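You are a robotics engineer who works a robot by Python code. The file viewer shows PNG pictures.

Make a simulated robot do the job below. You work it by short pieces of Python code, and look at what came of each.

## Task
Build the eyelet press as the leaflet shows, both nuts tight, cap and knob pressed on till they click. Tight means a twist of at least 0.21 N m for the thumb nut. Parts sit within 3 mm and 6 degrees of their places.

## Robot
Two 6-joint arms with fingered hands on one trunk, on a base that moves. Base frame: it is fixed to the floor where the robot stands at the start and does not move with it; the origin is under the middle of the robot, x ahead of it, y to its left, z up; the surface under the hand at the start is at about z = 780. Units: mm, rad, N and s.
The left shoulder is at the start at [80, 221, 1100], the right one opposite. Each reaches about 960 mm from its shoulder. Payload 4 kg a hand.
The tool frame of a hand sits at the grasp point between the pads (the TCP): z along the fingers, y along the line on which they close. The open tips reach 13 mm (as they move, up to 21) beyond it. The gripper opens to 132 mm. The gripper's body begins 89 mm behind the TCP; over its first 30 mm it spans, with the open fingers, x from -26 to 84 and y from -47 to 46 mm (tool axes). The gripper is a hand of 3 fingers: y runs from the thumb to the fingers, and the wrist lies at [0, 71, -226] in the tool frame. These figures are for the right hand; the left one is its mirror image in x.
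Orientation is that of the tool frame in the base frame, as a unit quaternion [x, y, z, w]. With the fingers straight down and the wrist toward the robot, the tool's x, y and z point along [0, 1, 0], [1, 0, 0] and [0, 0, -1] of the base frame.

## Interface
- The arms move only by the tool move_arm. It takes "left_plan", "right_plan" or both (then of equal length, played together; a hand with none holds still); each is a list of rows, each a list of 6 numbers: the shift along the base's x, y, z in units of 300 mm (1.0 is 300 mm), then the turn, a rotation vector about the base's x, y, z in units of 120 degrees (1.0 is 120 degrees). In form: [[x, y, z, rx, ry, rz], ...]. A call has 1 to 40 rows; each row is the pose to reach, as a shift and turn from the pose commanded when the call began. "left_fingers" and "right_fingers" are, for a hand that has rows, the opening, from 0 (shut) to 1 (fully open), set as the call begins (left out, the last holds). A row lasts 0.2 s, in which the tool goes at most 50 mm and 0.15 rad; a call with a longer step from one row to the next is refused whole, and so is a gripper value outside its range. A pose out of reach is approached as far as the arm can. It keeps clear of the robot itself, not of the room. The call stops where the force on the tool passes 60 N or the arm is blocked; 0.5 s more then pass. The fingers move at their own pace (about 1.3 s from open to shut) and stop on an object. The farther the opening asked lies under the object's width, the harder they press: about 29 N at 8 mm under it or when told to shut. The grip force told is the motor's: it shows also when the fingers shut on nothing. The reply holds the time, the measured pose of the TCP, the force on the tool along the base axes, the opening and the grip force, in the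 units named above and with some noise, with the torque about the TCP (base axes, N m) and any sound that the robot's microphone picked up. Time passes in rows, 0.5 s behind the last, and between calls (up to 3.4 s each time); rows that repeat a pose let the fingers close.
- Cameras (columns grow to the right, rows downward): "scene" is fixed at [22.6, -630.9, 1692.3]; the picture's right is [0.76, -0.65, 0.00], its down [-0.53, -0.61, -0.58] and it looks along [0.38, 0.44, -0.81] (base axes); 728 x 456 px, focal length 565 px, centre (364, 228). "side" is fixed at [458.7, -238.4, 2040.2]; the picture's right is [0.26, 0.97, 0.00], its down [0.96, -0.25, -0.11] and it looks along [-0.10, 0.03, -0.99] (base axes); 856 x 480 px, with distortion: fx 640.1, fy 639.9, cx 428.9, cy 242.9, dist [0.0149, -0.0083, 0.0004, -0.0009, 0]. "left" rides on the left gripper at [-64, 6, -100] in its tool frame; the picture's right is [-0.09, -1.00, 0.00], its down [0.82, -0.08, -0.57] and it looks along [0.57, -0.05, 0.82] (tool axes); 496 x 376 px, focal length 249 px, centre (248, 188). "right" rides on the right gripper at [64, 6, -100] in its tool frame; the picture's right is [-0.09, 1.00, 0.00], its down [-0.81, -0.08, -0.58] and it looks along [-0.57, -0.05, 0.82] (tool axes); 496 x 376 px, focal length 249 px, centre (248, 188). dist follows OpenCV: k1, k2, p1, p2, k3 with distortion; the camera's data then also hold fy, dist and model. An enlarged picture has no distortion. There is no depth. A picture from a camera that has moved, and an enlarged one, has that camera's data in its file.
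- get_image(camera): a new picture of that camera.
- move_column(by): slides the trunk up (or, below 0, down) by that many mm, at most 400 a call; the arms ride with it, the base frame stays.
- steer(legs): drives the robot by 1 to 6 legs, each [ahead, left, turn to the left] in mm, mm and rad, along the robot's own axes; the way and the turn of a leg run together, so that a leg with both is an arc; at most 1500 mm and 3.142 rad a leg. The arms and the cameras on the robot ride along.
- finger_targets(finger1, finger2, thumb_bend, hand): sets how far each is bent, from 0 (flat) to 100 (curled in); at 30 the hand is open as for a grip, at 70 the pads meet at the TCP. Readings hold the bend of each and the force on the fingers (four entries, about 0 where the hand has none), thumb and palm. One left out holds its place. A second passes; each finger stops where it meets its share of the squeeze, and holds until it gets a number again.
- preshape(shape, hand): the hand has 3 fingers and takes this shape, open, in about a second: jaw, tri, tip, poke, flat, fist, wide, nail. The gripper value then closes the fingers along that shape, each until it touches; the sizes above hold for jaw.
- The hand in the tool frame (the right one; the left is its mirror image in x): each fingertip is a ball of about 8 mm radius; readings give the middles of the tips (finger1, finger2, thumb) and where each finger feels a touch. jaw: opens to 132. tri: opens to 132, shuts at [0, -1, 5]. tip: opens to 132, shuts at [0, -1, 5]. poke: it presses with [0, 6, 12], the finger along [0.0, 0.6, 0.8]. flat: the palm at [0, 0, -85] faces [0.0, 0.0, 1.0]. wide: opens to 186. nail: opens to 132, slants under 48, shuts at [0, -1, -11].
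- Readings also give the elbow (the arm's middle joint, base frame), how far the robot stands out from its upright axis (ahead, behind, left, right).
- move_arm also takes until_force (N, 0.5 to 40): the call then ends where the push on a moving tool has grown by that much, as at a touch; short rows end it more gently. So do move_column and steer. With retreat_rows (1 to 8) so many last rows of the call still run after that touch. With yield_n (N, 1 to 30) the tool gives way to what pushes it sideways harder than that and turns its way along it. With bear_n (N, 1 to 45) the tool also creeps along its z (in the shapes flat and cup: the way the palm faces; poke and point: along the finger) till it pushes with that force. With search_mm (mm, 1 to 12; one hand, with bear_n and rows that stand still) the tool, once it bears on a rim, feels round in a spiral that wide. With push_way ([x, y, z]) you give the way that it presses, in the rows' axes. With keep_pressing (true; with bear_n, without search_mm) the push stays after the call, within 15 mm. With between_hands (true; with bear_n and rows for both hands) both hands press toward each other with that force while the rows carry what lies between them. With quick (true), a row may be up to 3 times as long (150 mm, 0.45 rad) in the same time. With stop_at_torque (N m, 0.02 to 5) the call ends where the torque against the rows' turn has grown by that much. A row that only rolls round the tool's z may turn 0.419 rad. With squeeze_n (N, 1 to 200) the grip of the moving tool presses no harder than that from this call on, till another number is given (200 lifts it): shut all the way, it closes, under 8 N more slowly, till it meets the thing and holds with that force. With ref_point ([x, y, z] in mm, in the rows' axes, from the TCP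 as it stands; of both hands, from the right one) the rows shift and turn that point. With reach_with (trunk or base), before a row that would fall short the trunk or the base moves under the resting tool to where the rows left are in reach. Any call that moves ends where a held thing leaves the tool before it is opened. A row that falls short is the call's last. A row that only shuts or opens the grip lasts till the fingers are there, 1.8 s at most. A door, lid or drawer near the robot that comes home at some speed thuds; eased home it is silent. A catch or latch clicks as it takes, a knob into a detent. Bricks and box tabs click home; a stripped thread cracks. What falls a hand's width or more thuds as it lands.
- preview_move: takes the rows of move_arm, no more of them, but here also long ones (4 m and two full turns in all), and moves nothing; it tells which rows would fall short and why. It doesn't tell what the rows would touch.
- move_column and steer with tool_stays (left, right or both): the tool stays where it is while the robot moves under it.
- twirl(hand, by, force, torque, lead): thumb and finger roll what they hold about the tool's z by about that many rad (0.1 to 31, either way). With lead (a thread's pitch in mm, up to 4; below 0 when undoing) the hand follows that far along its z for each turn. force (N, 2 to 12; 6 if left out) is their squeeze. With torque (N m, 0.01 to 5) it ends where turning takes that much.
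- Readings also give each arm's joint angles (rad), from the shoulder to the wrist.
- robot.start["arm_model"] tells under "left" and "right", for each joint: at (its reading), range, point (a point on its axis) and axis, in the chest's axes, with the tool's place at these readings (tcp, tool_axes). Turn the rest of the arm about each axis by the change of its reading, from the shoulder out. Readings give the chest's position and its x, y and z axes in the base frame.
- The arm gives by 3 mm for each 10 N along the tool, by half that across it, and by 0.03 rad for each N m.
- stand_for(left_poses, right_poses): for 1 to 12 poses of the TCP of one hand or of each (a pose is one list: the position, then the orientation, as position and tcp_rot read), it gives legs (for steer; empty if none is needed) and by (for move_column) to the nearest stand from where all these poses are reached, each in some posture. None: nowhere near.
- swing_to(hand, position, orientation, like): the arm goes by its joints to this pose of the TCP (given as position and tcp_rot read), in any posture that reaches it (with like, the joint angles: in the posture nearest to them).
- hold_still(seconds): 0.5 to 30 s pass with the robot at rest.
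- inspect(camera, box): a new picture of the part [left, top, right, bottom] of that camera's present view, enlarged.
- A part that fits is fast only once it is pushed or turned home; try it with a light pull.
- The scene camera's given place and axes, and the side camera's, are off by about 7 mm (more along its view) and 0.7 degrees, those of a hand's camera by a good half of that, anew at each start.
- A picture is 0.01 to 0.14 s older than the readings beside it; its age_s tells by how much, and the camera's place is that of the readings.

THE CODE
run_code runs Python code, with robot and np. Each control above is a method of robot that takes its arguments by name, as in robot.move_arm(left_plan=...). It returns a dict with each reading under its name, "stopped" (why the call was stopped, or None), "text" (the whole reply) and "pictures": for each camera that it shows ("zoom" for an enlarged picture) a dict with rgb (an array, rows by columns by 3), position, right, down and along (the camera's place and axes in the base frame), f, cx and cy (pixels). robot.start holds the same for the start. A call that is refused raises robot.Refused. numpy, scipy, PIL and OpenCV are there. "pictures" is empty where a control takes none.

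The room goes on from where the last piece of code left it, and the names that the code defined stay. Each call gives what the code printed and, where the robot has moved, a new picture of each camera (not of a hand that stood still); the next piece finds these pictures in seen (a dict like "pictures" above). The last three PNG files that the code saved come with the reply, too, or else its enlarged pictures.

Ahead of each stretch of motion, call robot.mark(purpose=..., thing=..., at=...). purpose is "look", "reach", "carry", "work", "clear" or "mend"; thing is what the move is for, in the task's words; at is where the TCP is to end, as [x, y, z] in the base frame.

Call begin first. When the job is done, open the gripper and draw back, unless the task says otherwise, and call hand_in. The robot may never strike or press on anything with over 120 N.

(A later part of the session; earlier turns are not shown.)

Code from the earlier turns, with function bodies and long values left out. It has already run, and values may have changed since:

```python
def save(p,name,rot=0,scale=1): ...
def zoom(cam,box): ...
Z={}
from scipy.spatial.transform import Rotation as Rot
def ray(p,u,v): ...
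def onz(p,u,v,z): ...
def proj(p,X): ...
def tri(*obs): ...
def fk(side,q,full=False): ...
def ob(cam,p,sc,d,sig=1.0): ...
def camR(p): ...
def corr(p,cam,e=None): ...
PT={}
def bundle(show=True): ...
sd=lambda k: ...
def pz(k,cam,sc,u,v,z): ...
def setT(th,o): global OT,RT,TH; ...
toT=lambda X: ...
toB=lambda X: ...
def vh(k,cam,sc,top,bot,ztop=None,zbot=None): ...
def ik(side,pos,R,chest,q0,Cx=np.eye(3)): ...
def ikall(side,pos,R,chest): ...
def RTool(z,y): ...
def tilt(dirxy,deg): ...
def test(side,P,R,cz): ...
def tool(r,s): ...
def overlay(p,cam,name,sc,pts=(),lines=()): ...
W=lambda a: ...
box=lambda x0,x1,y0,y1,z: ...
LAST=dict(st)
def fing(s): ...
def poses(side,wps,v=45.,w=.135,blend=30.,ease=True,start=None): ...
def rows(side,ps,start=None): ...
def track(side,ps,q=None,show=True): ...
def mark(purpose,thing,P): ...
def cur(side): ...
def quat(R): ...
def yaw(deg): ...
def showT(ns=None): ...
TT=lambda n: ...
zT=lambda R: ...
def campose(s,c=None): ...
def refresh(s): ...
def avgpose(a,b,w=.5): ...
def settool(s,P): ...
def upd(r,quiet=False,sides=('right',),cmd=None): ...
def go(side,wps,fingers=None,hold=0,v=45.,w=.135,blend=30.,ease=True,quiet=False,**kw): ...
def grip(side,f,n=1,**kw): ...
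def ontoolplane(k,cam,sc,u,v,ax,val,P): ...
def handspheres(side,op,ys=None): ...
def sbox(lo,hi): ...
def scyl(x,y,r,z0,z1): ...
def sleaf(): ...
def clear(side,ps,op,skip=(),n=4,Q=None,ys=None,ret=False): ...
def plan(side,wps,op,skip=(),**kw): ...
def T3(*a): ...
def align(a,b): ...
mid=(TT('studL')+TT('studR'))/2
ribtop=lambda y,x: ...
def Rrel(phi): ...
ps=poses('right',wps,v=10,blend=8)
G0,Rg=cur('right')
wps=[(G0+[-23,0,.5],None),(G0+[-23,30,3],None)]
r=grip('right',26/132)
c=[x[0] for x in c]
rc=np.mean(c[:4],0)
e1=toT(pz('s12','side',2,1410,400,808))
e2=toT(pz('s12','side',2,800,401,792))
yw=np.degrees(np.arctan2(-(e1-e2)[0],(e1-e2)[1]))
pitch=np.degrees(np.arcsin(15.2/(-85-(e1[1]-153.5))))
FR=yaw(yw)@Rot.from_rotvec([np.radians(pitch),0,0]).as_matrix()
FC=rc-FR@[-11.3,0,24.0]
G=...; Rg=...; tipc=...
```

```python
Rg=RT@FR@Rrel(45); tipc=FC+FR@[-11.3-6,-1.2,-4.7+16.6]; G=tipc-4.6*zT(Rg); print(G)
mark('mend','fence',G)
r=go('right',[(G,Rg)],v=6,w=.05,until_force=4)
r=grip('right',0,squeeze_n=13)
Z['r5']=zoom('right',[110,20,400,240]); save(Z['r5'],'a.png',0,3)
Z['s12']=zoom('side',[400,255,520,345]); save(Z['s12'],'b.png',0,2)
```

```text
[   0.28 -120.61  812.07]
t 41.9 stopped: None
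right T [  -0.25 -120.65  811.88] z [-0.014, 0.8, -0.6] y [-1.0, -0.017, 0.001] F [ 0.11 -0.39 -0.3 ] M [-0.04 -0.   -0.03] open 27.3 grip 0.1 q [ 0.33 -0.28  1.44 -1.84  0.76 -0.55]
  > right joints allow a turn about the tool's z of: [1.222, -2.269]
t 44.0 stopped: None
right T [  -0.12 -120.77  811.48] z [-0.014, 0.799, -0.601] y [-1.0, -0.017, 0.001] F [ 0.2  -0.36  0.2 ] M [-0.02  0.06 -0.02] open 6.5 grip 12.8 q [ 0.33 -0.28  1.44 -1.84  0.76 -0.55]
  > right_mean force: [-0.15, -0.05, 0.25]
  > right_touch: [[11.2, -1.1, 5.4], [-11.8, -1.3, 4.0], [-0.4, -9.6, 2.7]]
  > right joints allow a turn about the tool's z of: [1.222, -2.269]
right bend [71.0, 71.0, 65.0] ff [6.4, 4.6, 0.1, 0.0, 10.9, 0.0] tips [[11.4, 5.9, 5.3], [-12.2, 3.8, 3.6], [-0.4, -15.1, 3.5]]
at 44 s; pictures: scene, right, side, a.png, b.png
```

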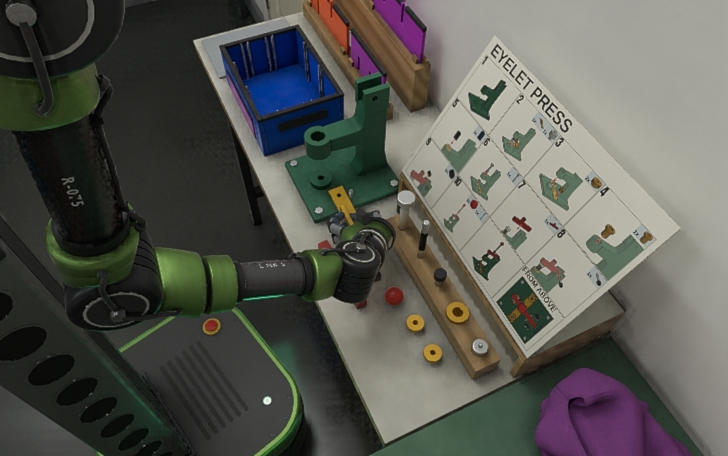

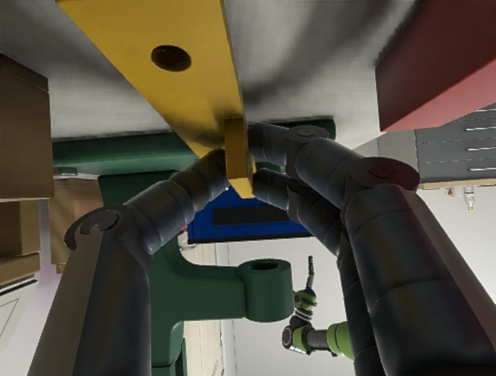

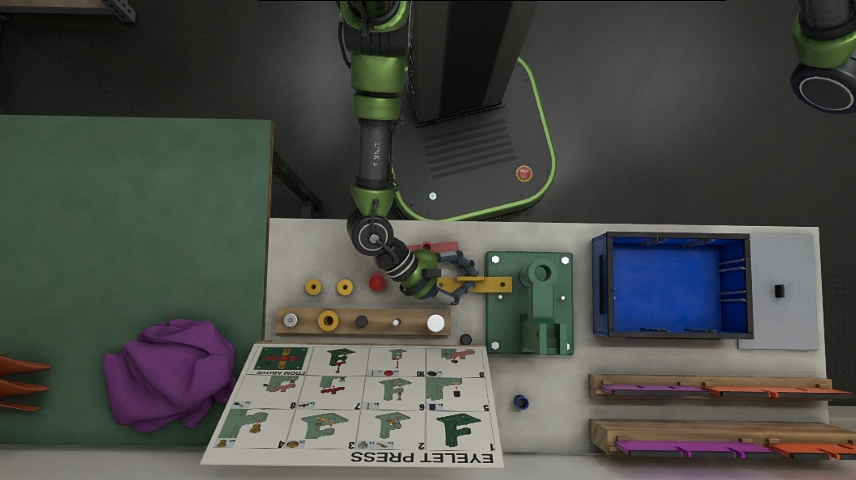

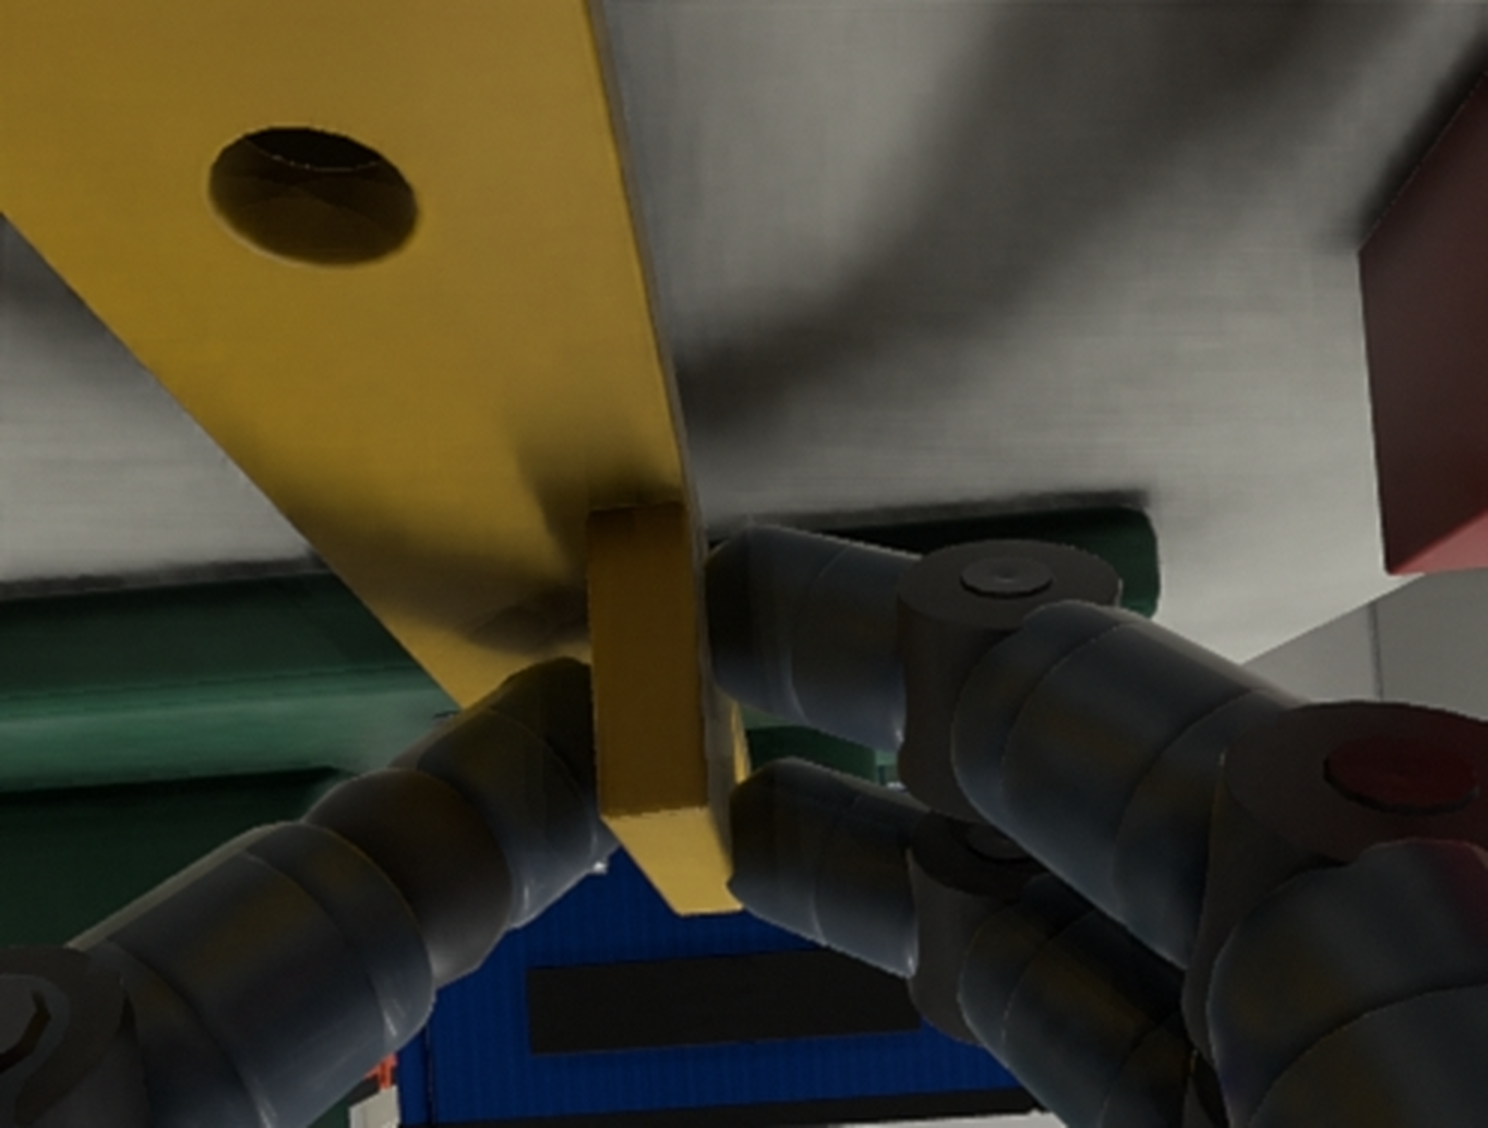

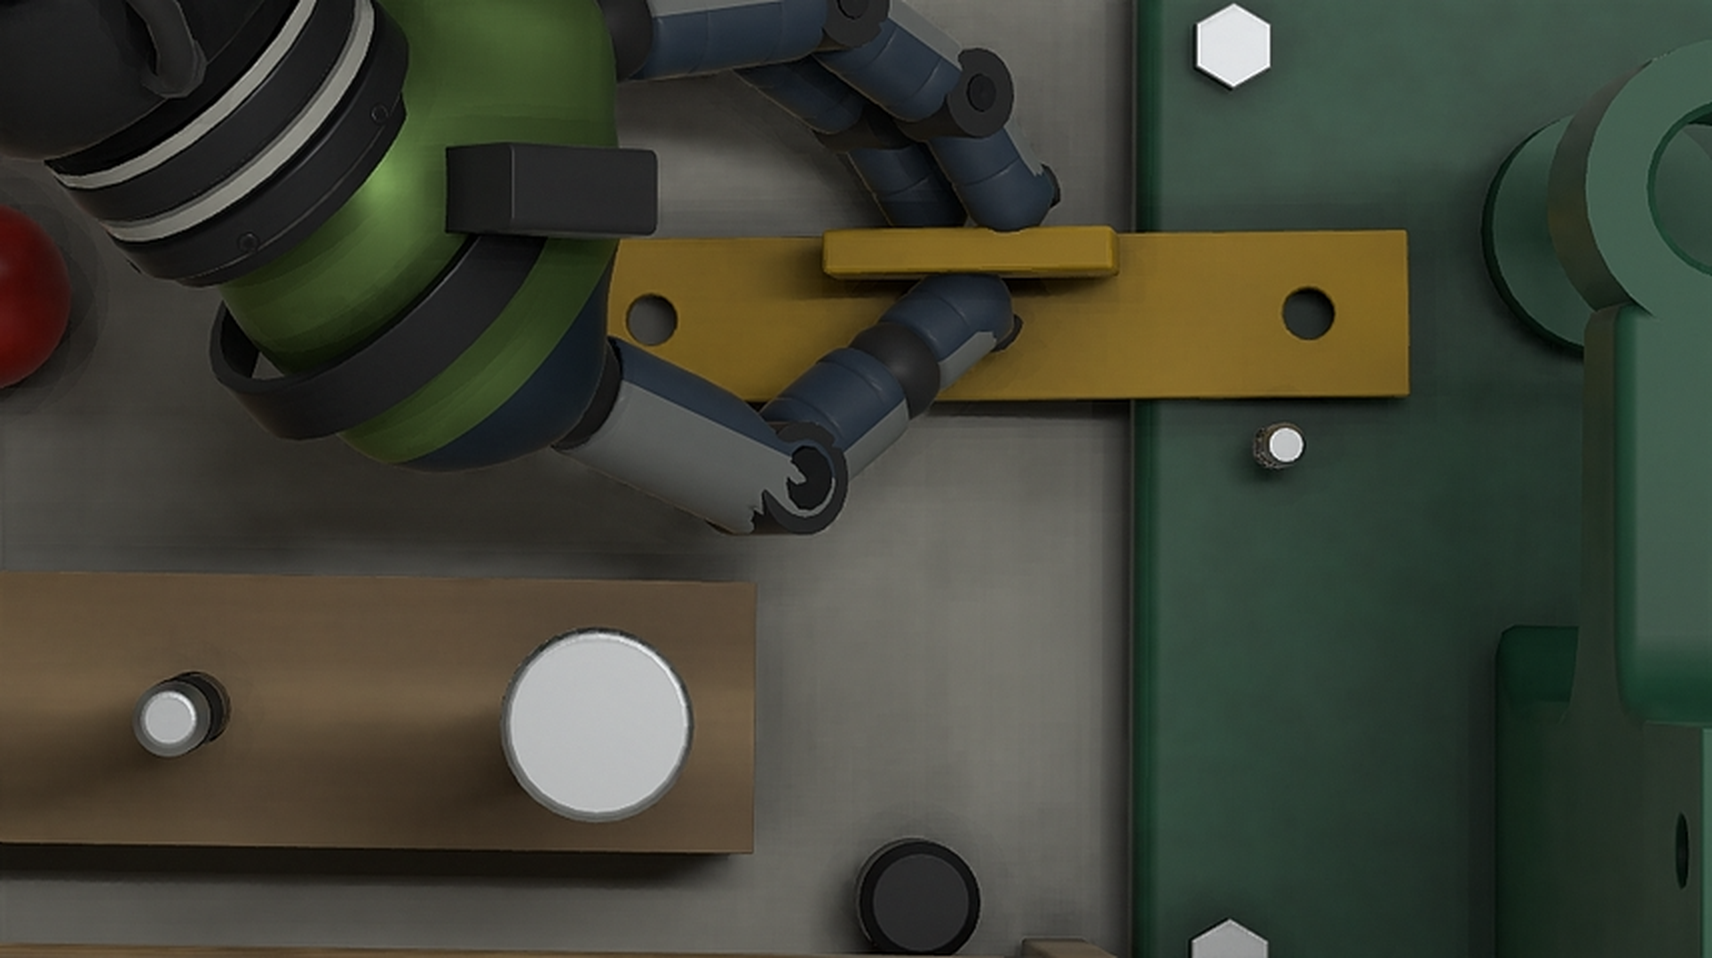

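```python
pG,RG=tool(LAST,'right'); G0=toT(pG)
hR=pz('s12','side',2,652,320,789.0); hL=pz('s12','side',2,1309,313,806.4); FH=[(hR-pG)@RG,(hL-pG)@RG]; print(toT(hR),toT(hL),np.linalg.norm(hR-hL))
RP=align(hL-hR,PT['studL']-PT['studR'])@RG
off=RT.T@(RP@(FH[0]+FH[1])/2); FP=mid-off+[0,0,4.7+2.5]; print(FP,off)
mark('carry','fence',FP-[0,0,9])
wps=[(G0+[0,2,32],RP),([2,-85,FP[2]+4],RP)]
r=go('right',wps,v=10,w=.05,blend=8,hold=2); fing('right')
Z['r6']=zoom('right',[110,20,400,240]); save(Z['r6'],'a.png',0,3)
Z['s9']=zoom('side',[420,245,560,335]); save(Z['s9'],'b.png',0,2)
Z['c5']=zoom('scene',[285,130,405,225]); save(Z['c5'],'c.png',0,2)
```

```text
[  18.92 -173.31  789.  ] [ 16.11 -54.58 806.4 ] 120.03517556804687
[ 22.46  -4.23 838.69] [ 17.62   4.23 -14.92]
t 46.1 stopped: None
right T [  1.76 -85.16 843.3 ] z [-0.003, 0.709, -0.705] y [-1.0, 0.0, 0.004] F [-0.57 -0.57 -2.5 ] M [0.03 0.04 0.  ] open 5.8 grip 12.5 q [ 0.09 -0.34  1.66 -2.27  0.58 -0.08]
  > right_mean force: [0.03, 0.51, -2.87]
  > right_touch: [[10.3, -1.5, 4.8], [-12.3, -1.3, 4.1], [-0.4, -8.9, 2.7]]
  > right joints allow a turn about the tool's z of: [0.349, -2.793]
right bend [71.0, 71.0, 65.0] ff [6.6, 4.5, 0.1, 0.0, 11.0, 0.0] tips [[11.4, 5.9, 5.3], [-12.2, 3.8, 3.6], [-0.4, -15.1, 3.5]]
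at 46 s; pictures: scene, right, side, a.png, b.png, c.png
```

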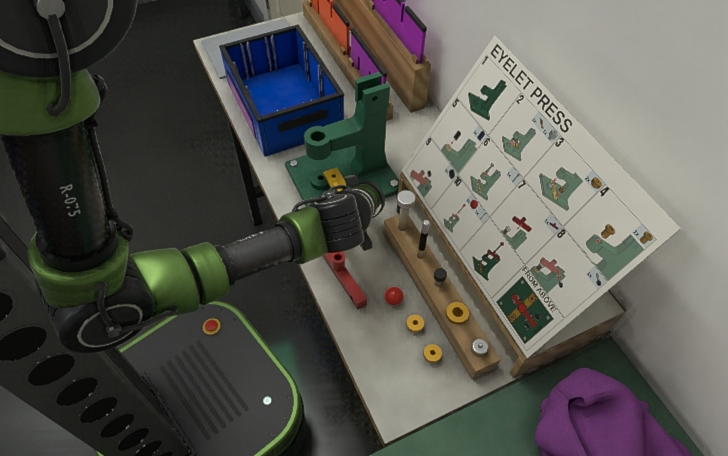

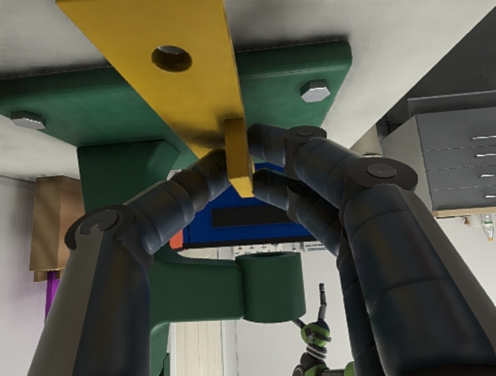

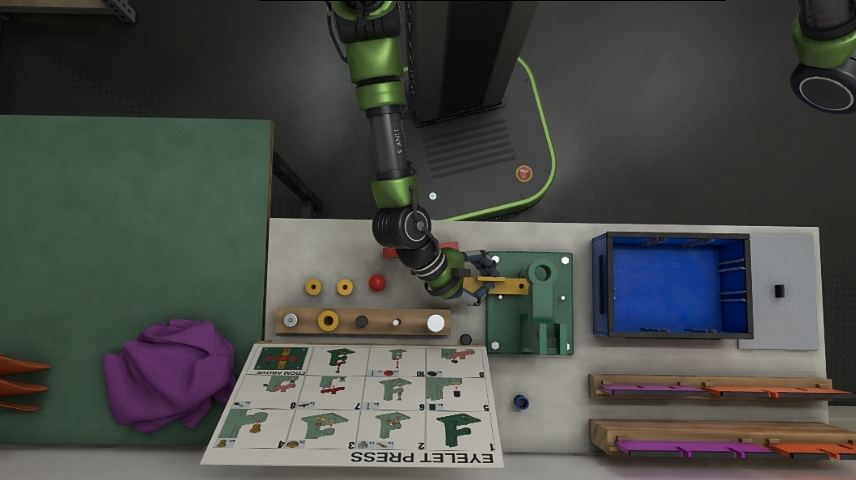

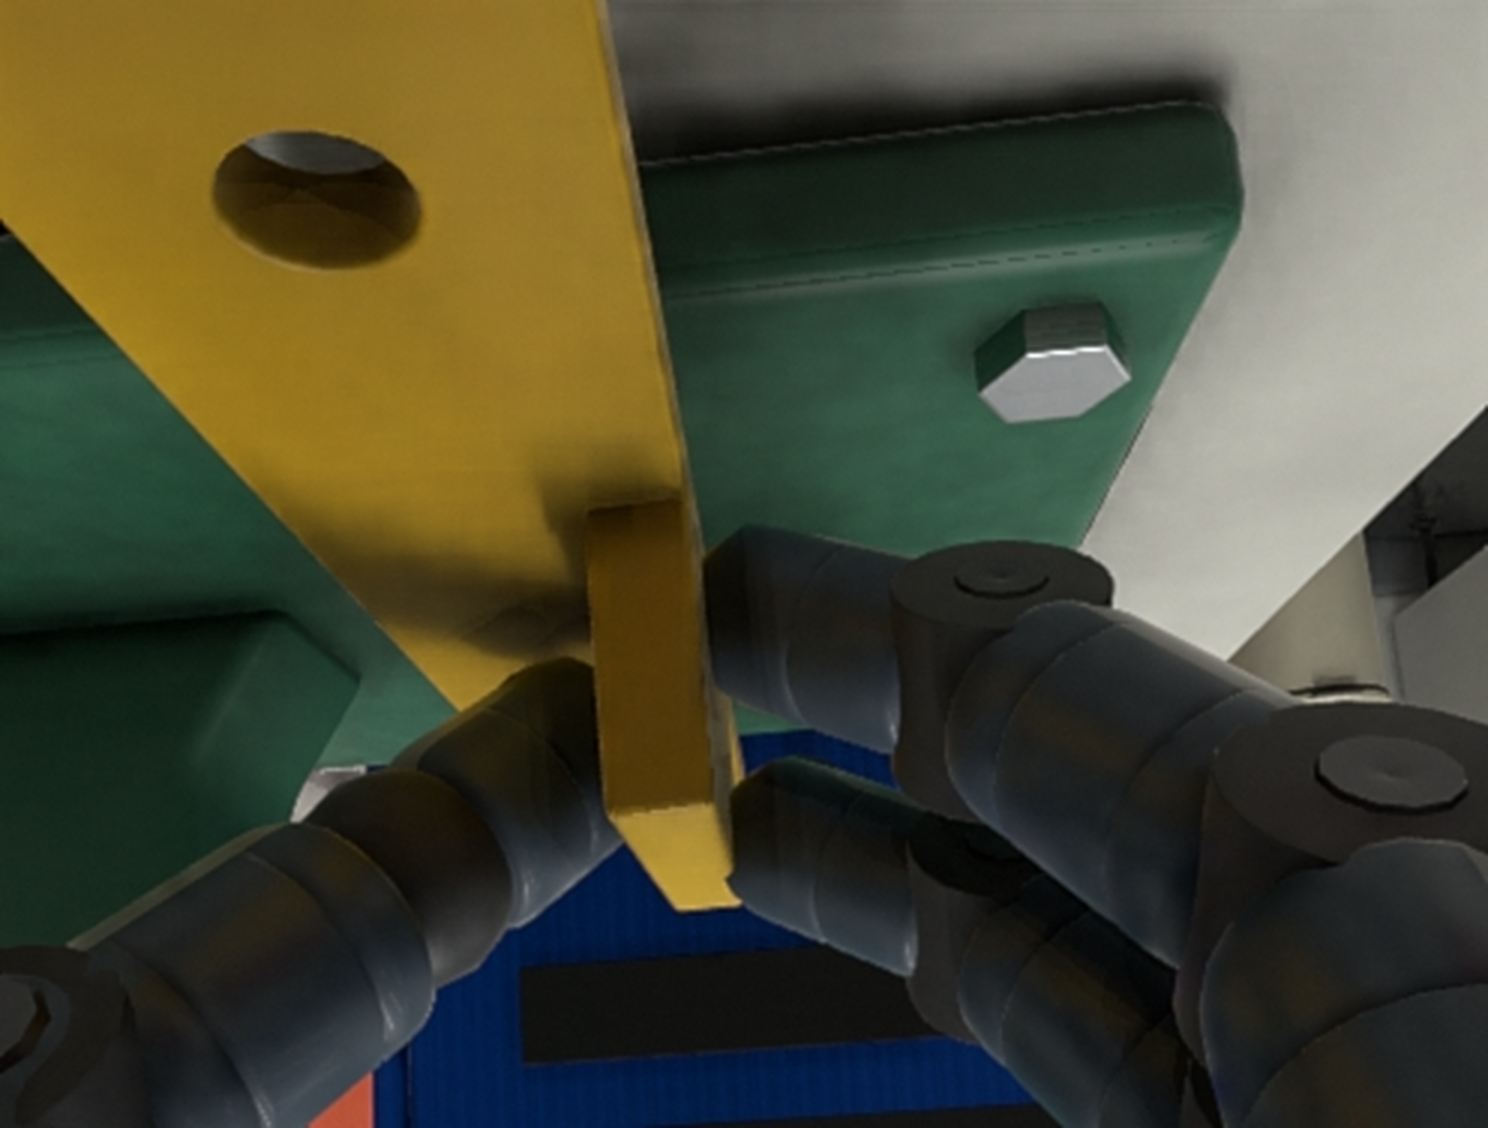

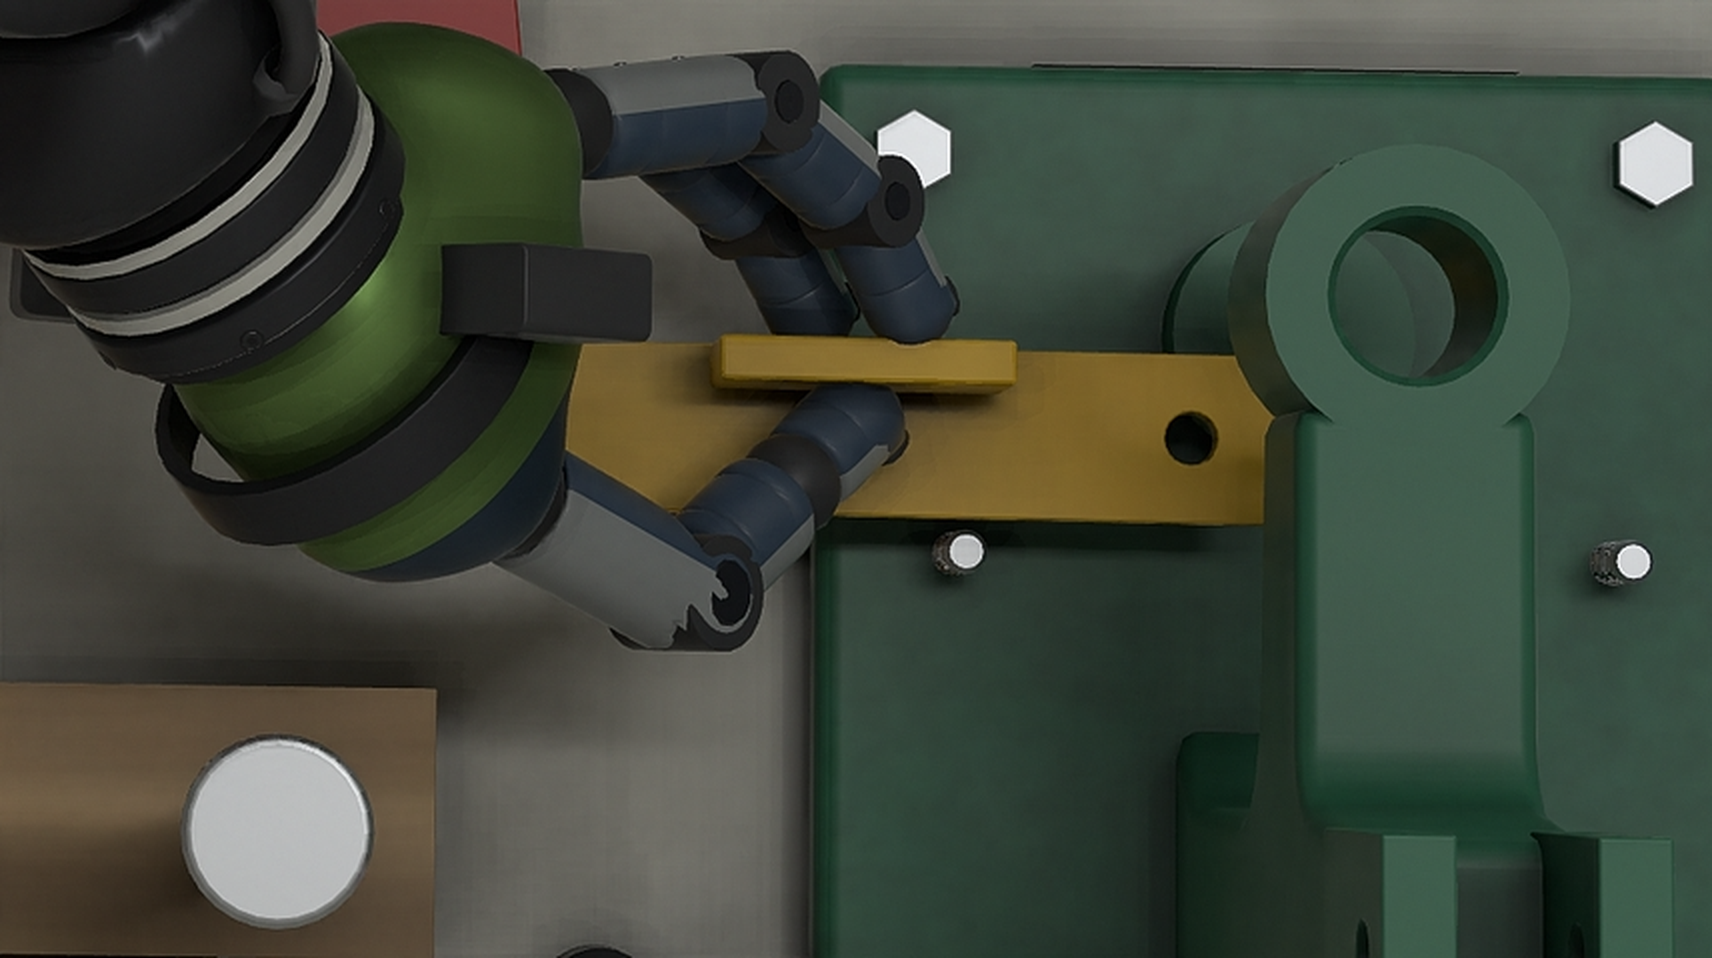

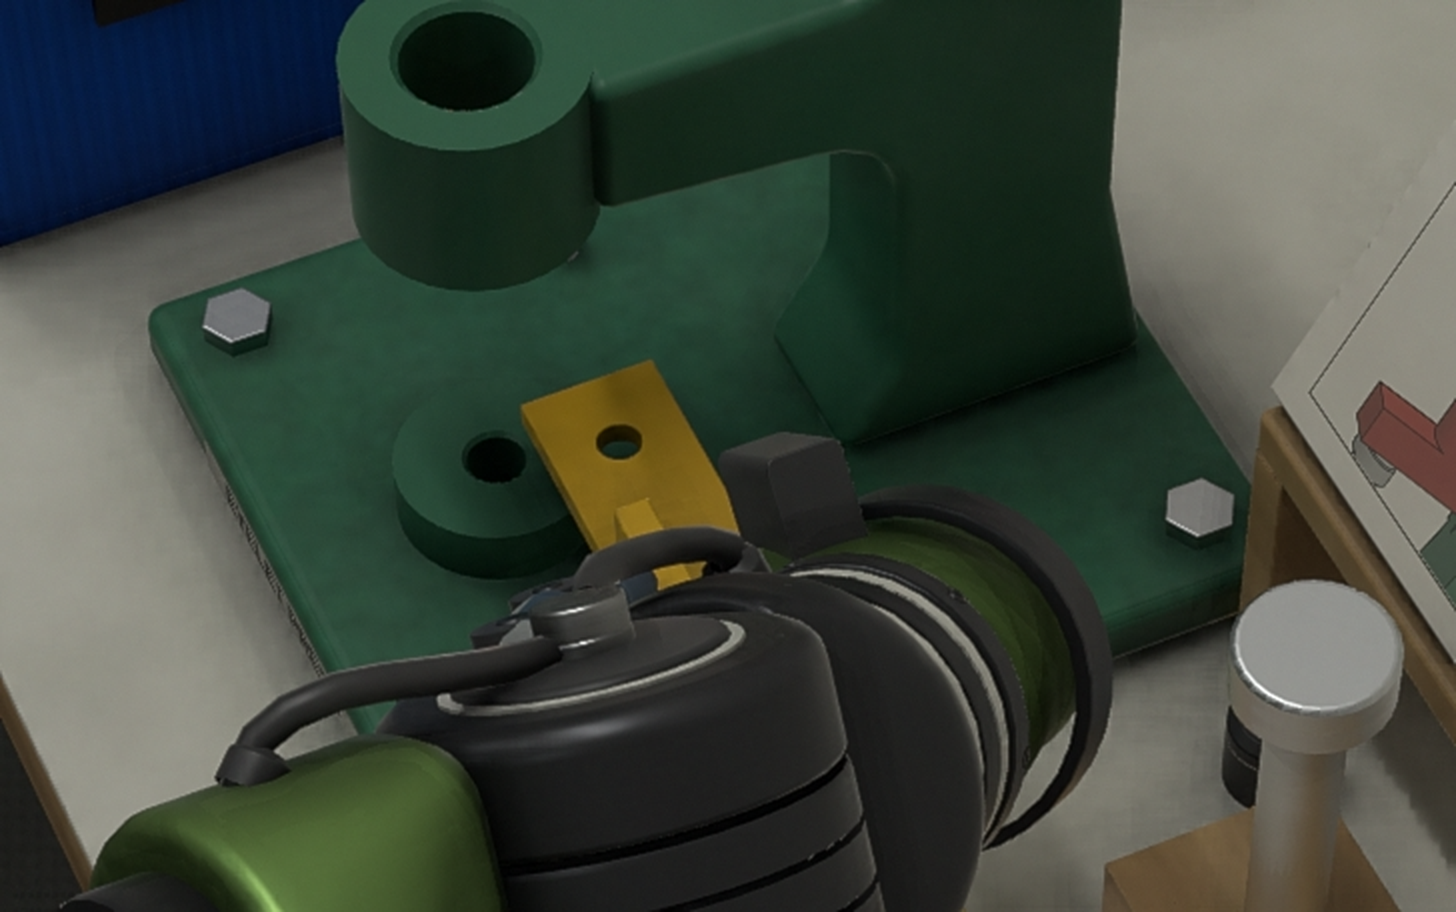

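```python
hl,e=T3(('s9','side',2,1191,438),('c5','scene',2,619,441)); p,R=tool(LAST,'right'); print(hl,e,toT(p+R@FH[1]),toT(p+R@FH[0]))
e1=toT(pz('s9','side',2,1262,524,hl[2]));e2=toT(pz('s9','side',2,840,516,hl[2]));e3=toT(pz('s9','side',2,1228,355,hl[2]));e4=toT(pz('s9','side',2,584,343,hl[2]+.6)); print(e1,e2,e3,e4)
d=hl-toT(p+R@FH[1]); FP2=FP-[d[0]*.7,d[1]*.7,0]+[0,0,.4]; print(FP2)
wps=[([FP2[0]-6,-40,FP2[2]+2],None),(FP2,None)]
clear('right',poses('right',wps,v=14,blend=10),7,ys=[5,5,15],skip=['fence','rib'])
r=go('right',wps,v=14,blend=10,until_force=3); fing('right')
Z['r6']=zoom('right',[110,0,330,165]); save(Z['r6'],'a.png',0,3)
Z['s9']=zoom('side',[470,255,590,325]); save(Z['s9'],'b.png',0,2)
Z['c5']=zoom('scene',[285,130,405,225]); save(Z['c5'],'c.png',0,2)
```

```text
[ 19.72 -21.42 829.2 ] [0. 0.] [ 19.3  -20.75 828.07] [  19.72 -140.78  827.87]
[ 34.76  -8.73 829.2 ] [ 34.76 -83.85 829.2 ] [  4.81 -14.86 829.2 ] [   4.9  -129.81  829.8 ]
[ 22.17  -3.76 839.09]
clear: [('head', (1.8, 'f2', 7)), ('col', (7.2, 'th', 7)), ('boss', (8.6, 'f1tip', 7)), ('arm', (16.9, 'th', 7))]
t 50.0 stopped: None
right T [ 21.71  -3.99 837.98] z [0.002, 0.705, -0.709] y [-1.0, 0.001, -0.002] F [ 0.03 -0.1  -2.  ] M [0.05 0.04 0.02] open 5.4 grip 13.0 q [-0.19 -0.22  1.56 -2.61  0.4   0.37]
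  > right_touch: [[10.6, -1.5, 4.8], [-11.8, -0.9, 3.3], [-0.3, -8.7, 3.9]]
  > right joints allow a turn about the tool's z of: [0.175, 0.0]
right bend [71.0, 71.0, 65.0] ff [6.8, 4.6, 0.0, 0.0, 11.3, 0.1] tips [[12.0, 3.6, 5.6], [-12.2, 3.8, 3.6], [-0.7, -16.2, 4.1]]
at 50 s; pictures: scene, right, side, a.png, b.png, c.png
```

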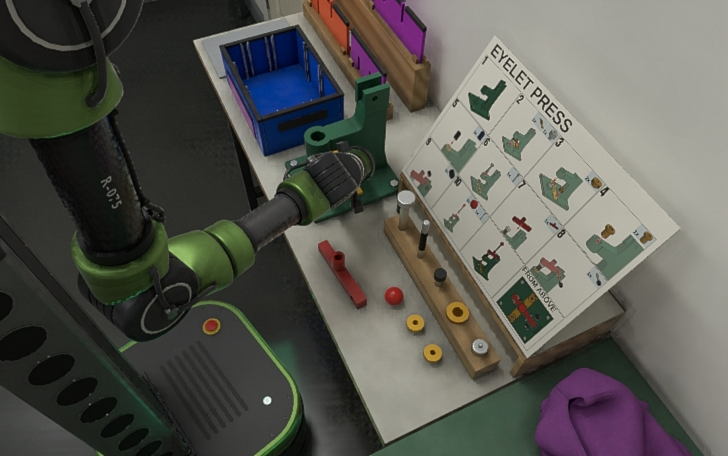

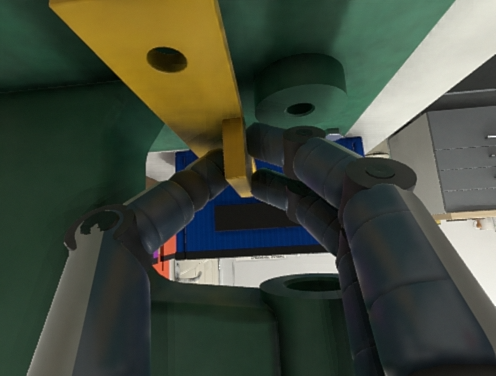

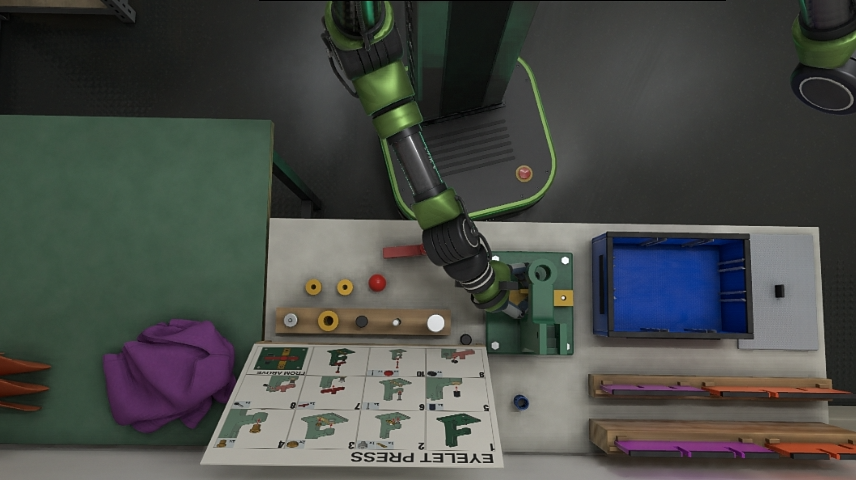

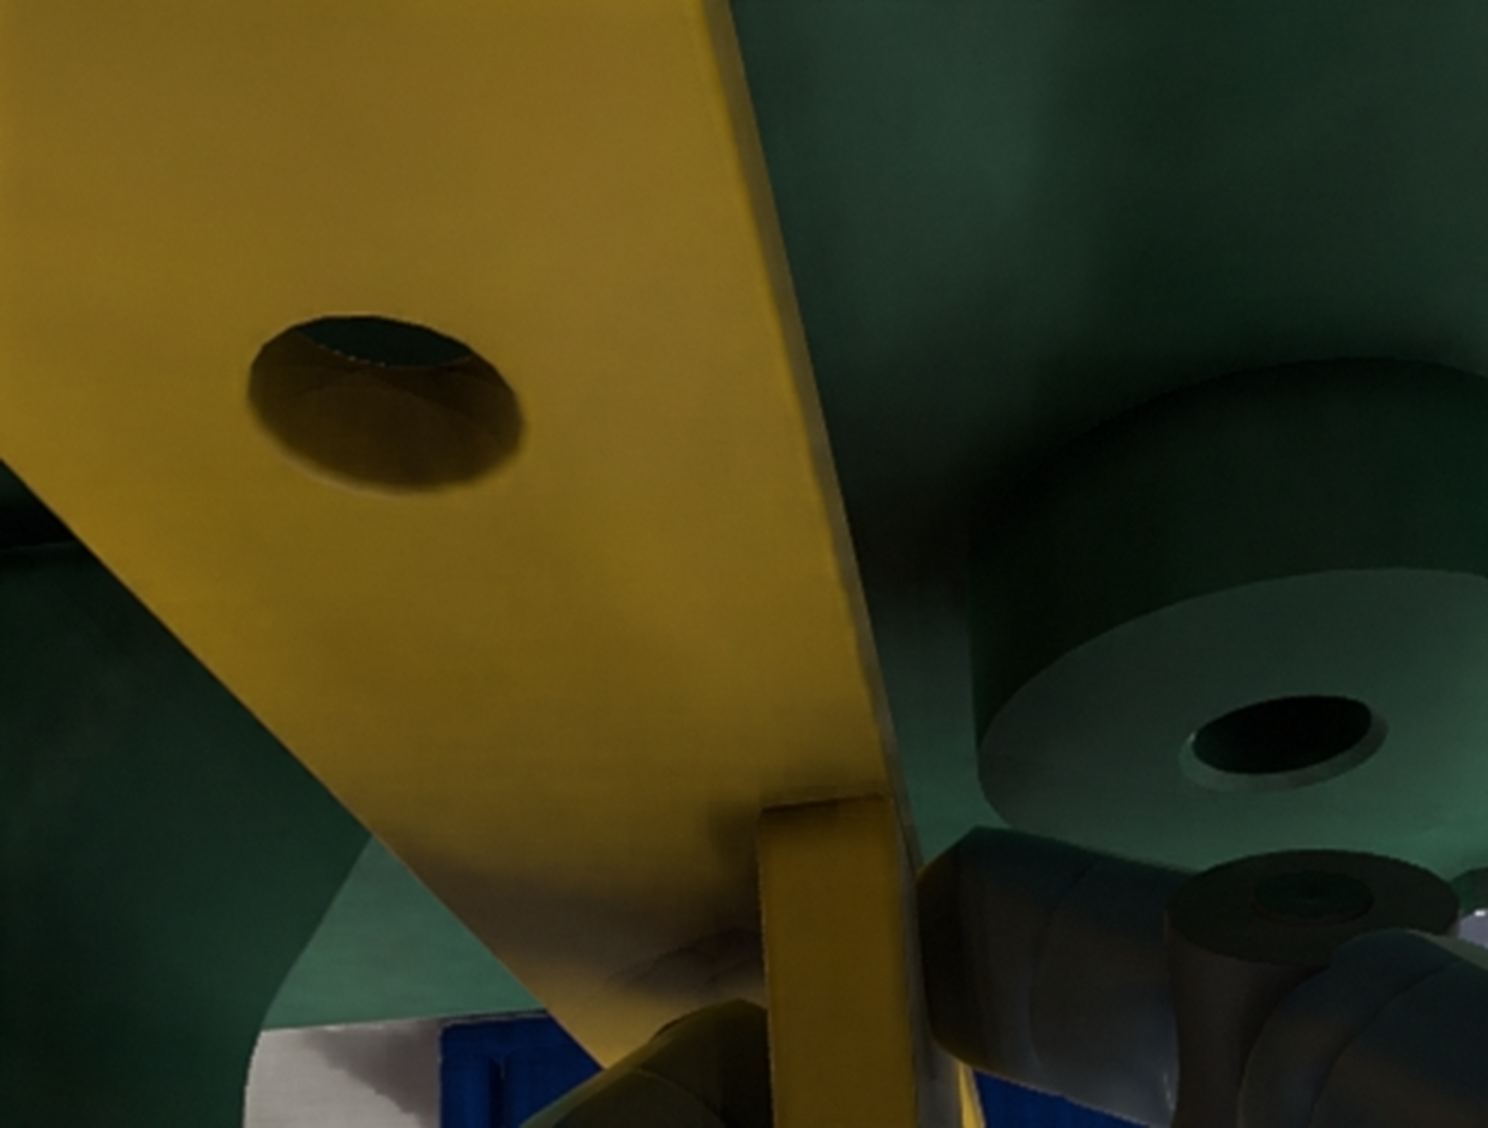

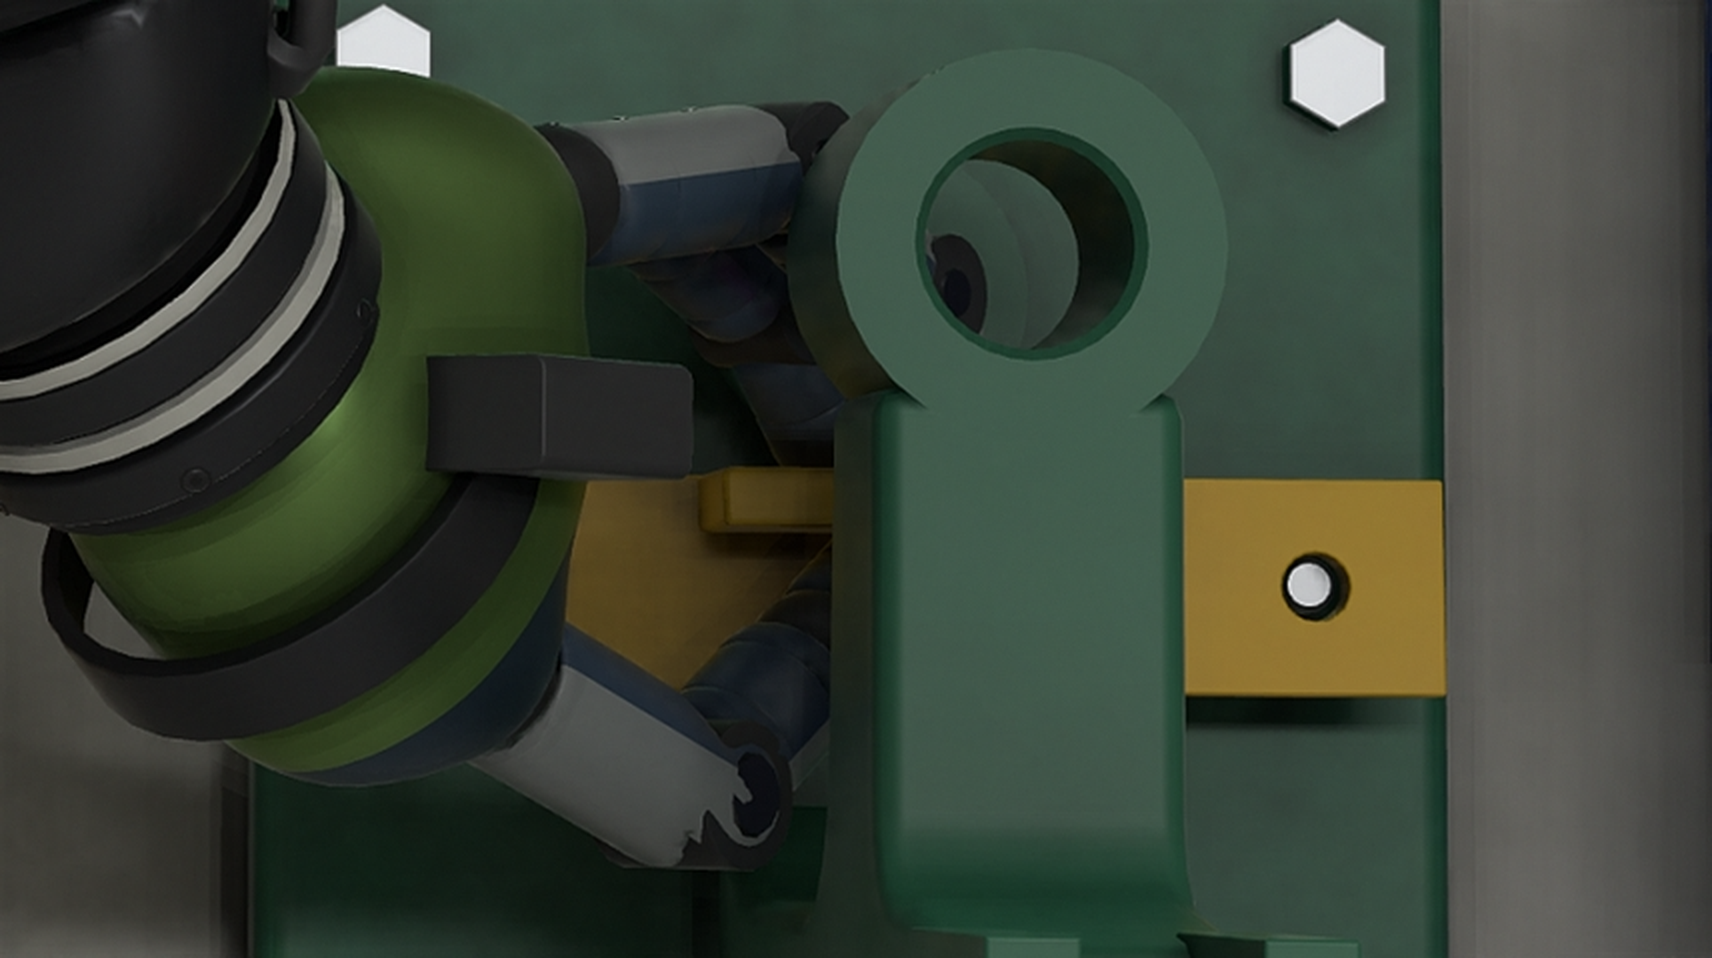

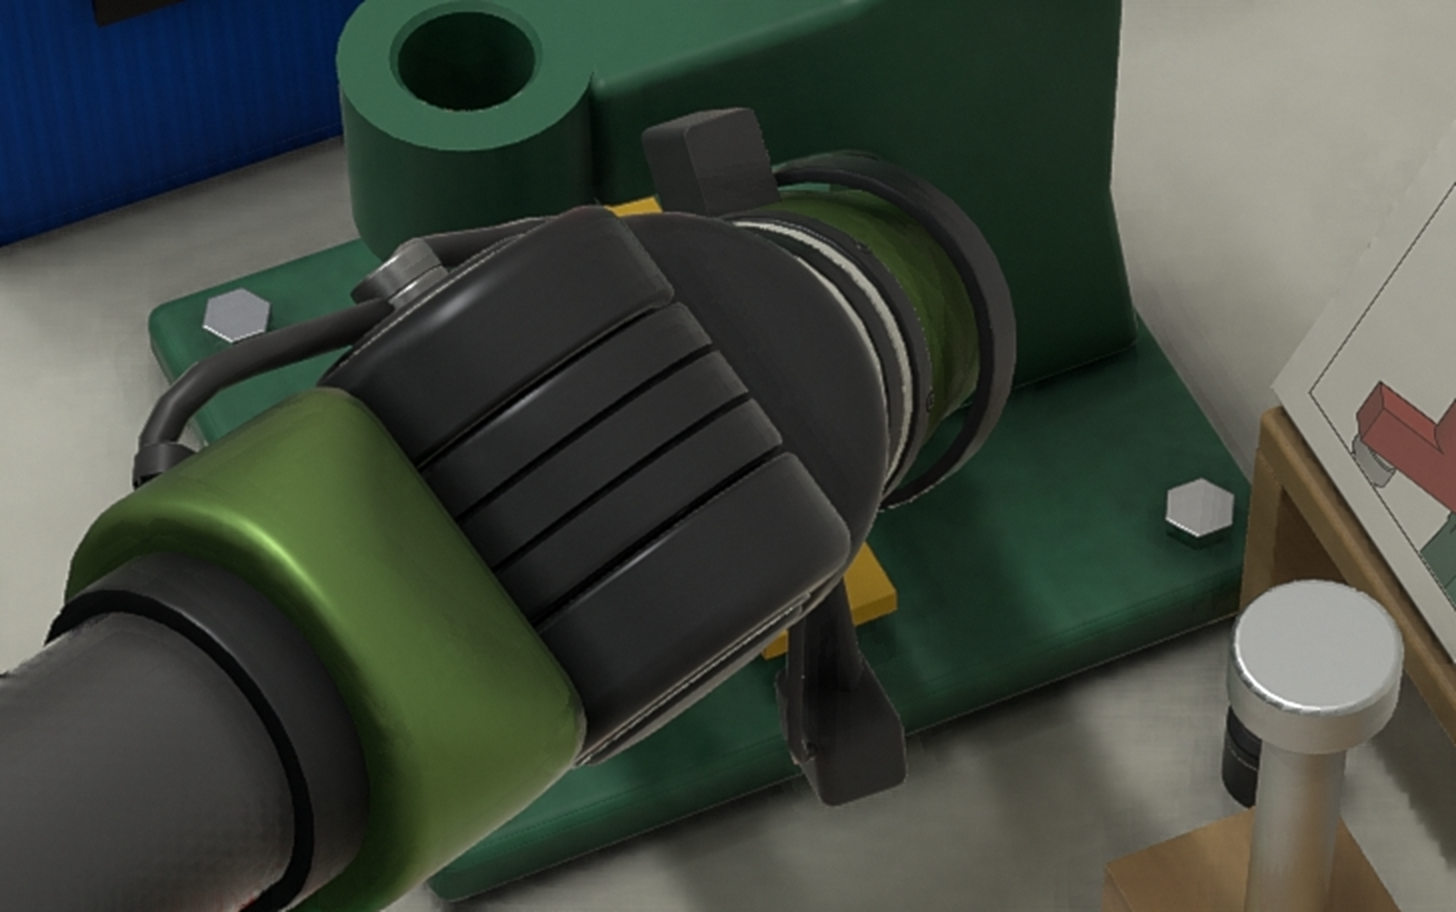

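```python
for z in (822.5,823.5,824.5):
    print(z,'L',toT(pz('s9','side',2,1315,587,z)),'R',toT(pz('r6','right',3,386,404,z)),'edge',toT(pz('s9','side',2,1441,481,z)),toT(pz('s9','side',2,590,477,z)),'corner',toT(pz('c5','scene',2,895,592,z)))
print('stud',toT(pz('s9','side',2,1308,584,816.6)),'boss',toT(pz('r6','right',3,1284,741,810.6)))
print('rib',toT(pz('s9','side',2,728,467,847.6)))
```

```text
822.5 L [ 40.24  59.8  822.5 ] R [ 39.06 -60.52 822.5 ] edge [ 25.2   77.42 822.5 ] [ 26.89 -41.16 822.5 ] corner [ 57.29 -76.71 822.5 ]
823.5 L [ 40.26  59.58 823.5 ] R [ 38.56 -61.77 823.5 ] edge [ 25.24  77.19 823.5 ] [ 26.93 -41.3  823.5 ] corner [ 56.94 -77.43 823.5 ]
824.5 L [ 40.29  59.36 824.5 ] R [ 38.06 -63.02 824.5 ] edge [ 25.27  76.96 824.5 ] [ 26.96 -41.43 824.5 ] corner [ 56.59 -78.15 824.5 ]
stud [ 39.69  60.1  816.6 ] boss [ -2.67  -3.07 810.6 ]
rib [ 26.09 -25.74 847.6 ]
at 50 s; pictures: none, as the robot has not moved
```

```python
P0,R0=cur('right'); piv=np.array([40.2,59.6,823]); Y=yaw(-0.62)
P1=piv+Y@(P0-piv)+[-.5,.5,0]; R1=Y@R0
r=go('right',[(P1,R1),(P1-[0,0,8.5],R1)],v=1.6,w=.01,blend=1,ease=False,until_force=3.5); fing('right')
Z['r6']=zoom('right',[110,0,330,165]); save(Z['r6'],'a.png',0,2.4)
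Z['s9']=zoom('side',[470,255,590,325]); save(Z['s9'],'b.png',0,1.6)
```

```text
t 52.2 stopped: stopped in row 7 (right hand): the force on the tool changed by as much as was asked; the commanded pose now lies on the row's line, as far along as the tool got
right T [ 22.64  -2.61 830.6 ] z [0.008, 0.703, -0.711] y [-1.0, 0.016, 0.003] F [ 0.37 -1.35 -1.9 ] M [-0.01  0.05  0.01] open 5.4 grip 13.0 q [-0.21 -0.21  1.53 -2.64  0.37  0.41]
  > right_touch: [[11.5, -1.5, 5.4], [-12.5, -0.8, 3.4], [-0.2, -8.8, 4.0]]
  > right joints allow a turn about the tool's z of: [0.0, 0.0]
  > stopped in row 7 (right hand): the force on the tool changed by as much as was asked; the commanded pose now lies on the row's line, as far along as the tool got
right bend [72.0, 71.0, 65.0] ff [8.4, 4.5, 0.0, 0.1, 11.8, 0.0] tips [[12.0, 3.6, 5.6], [-12.2, 3.8, 3.6], [-0.7, -16.2, 4.1]]
at 52 s; pictures: scene, right, side, a.png, b.png
```

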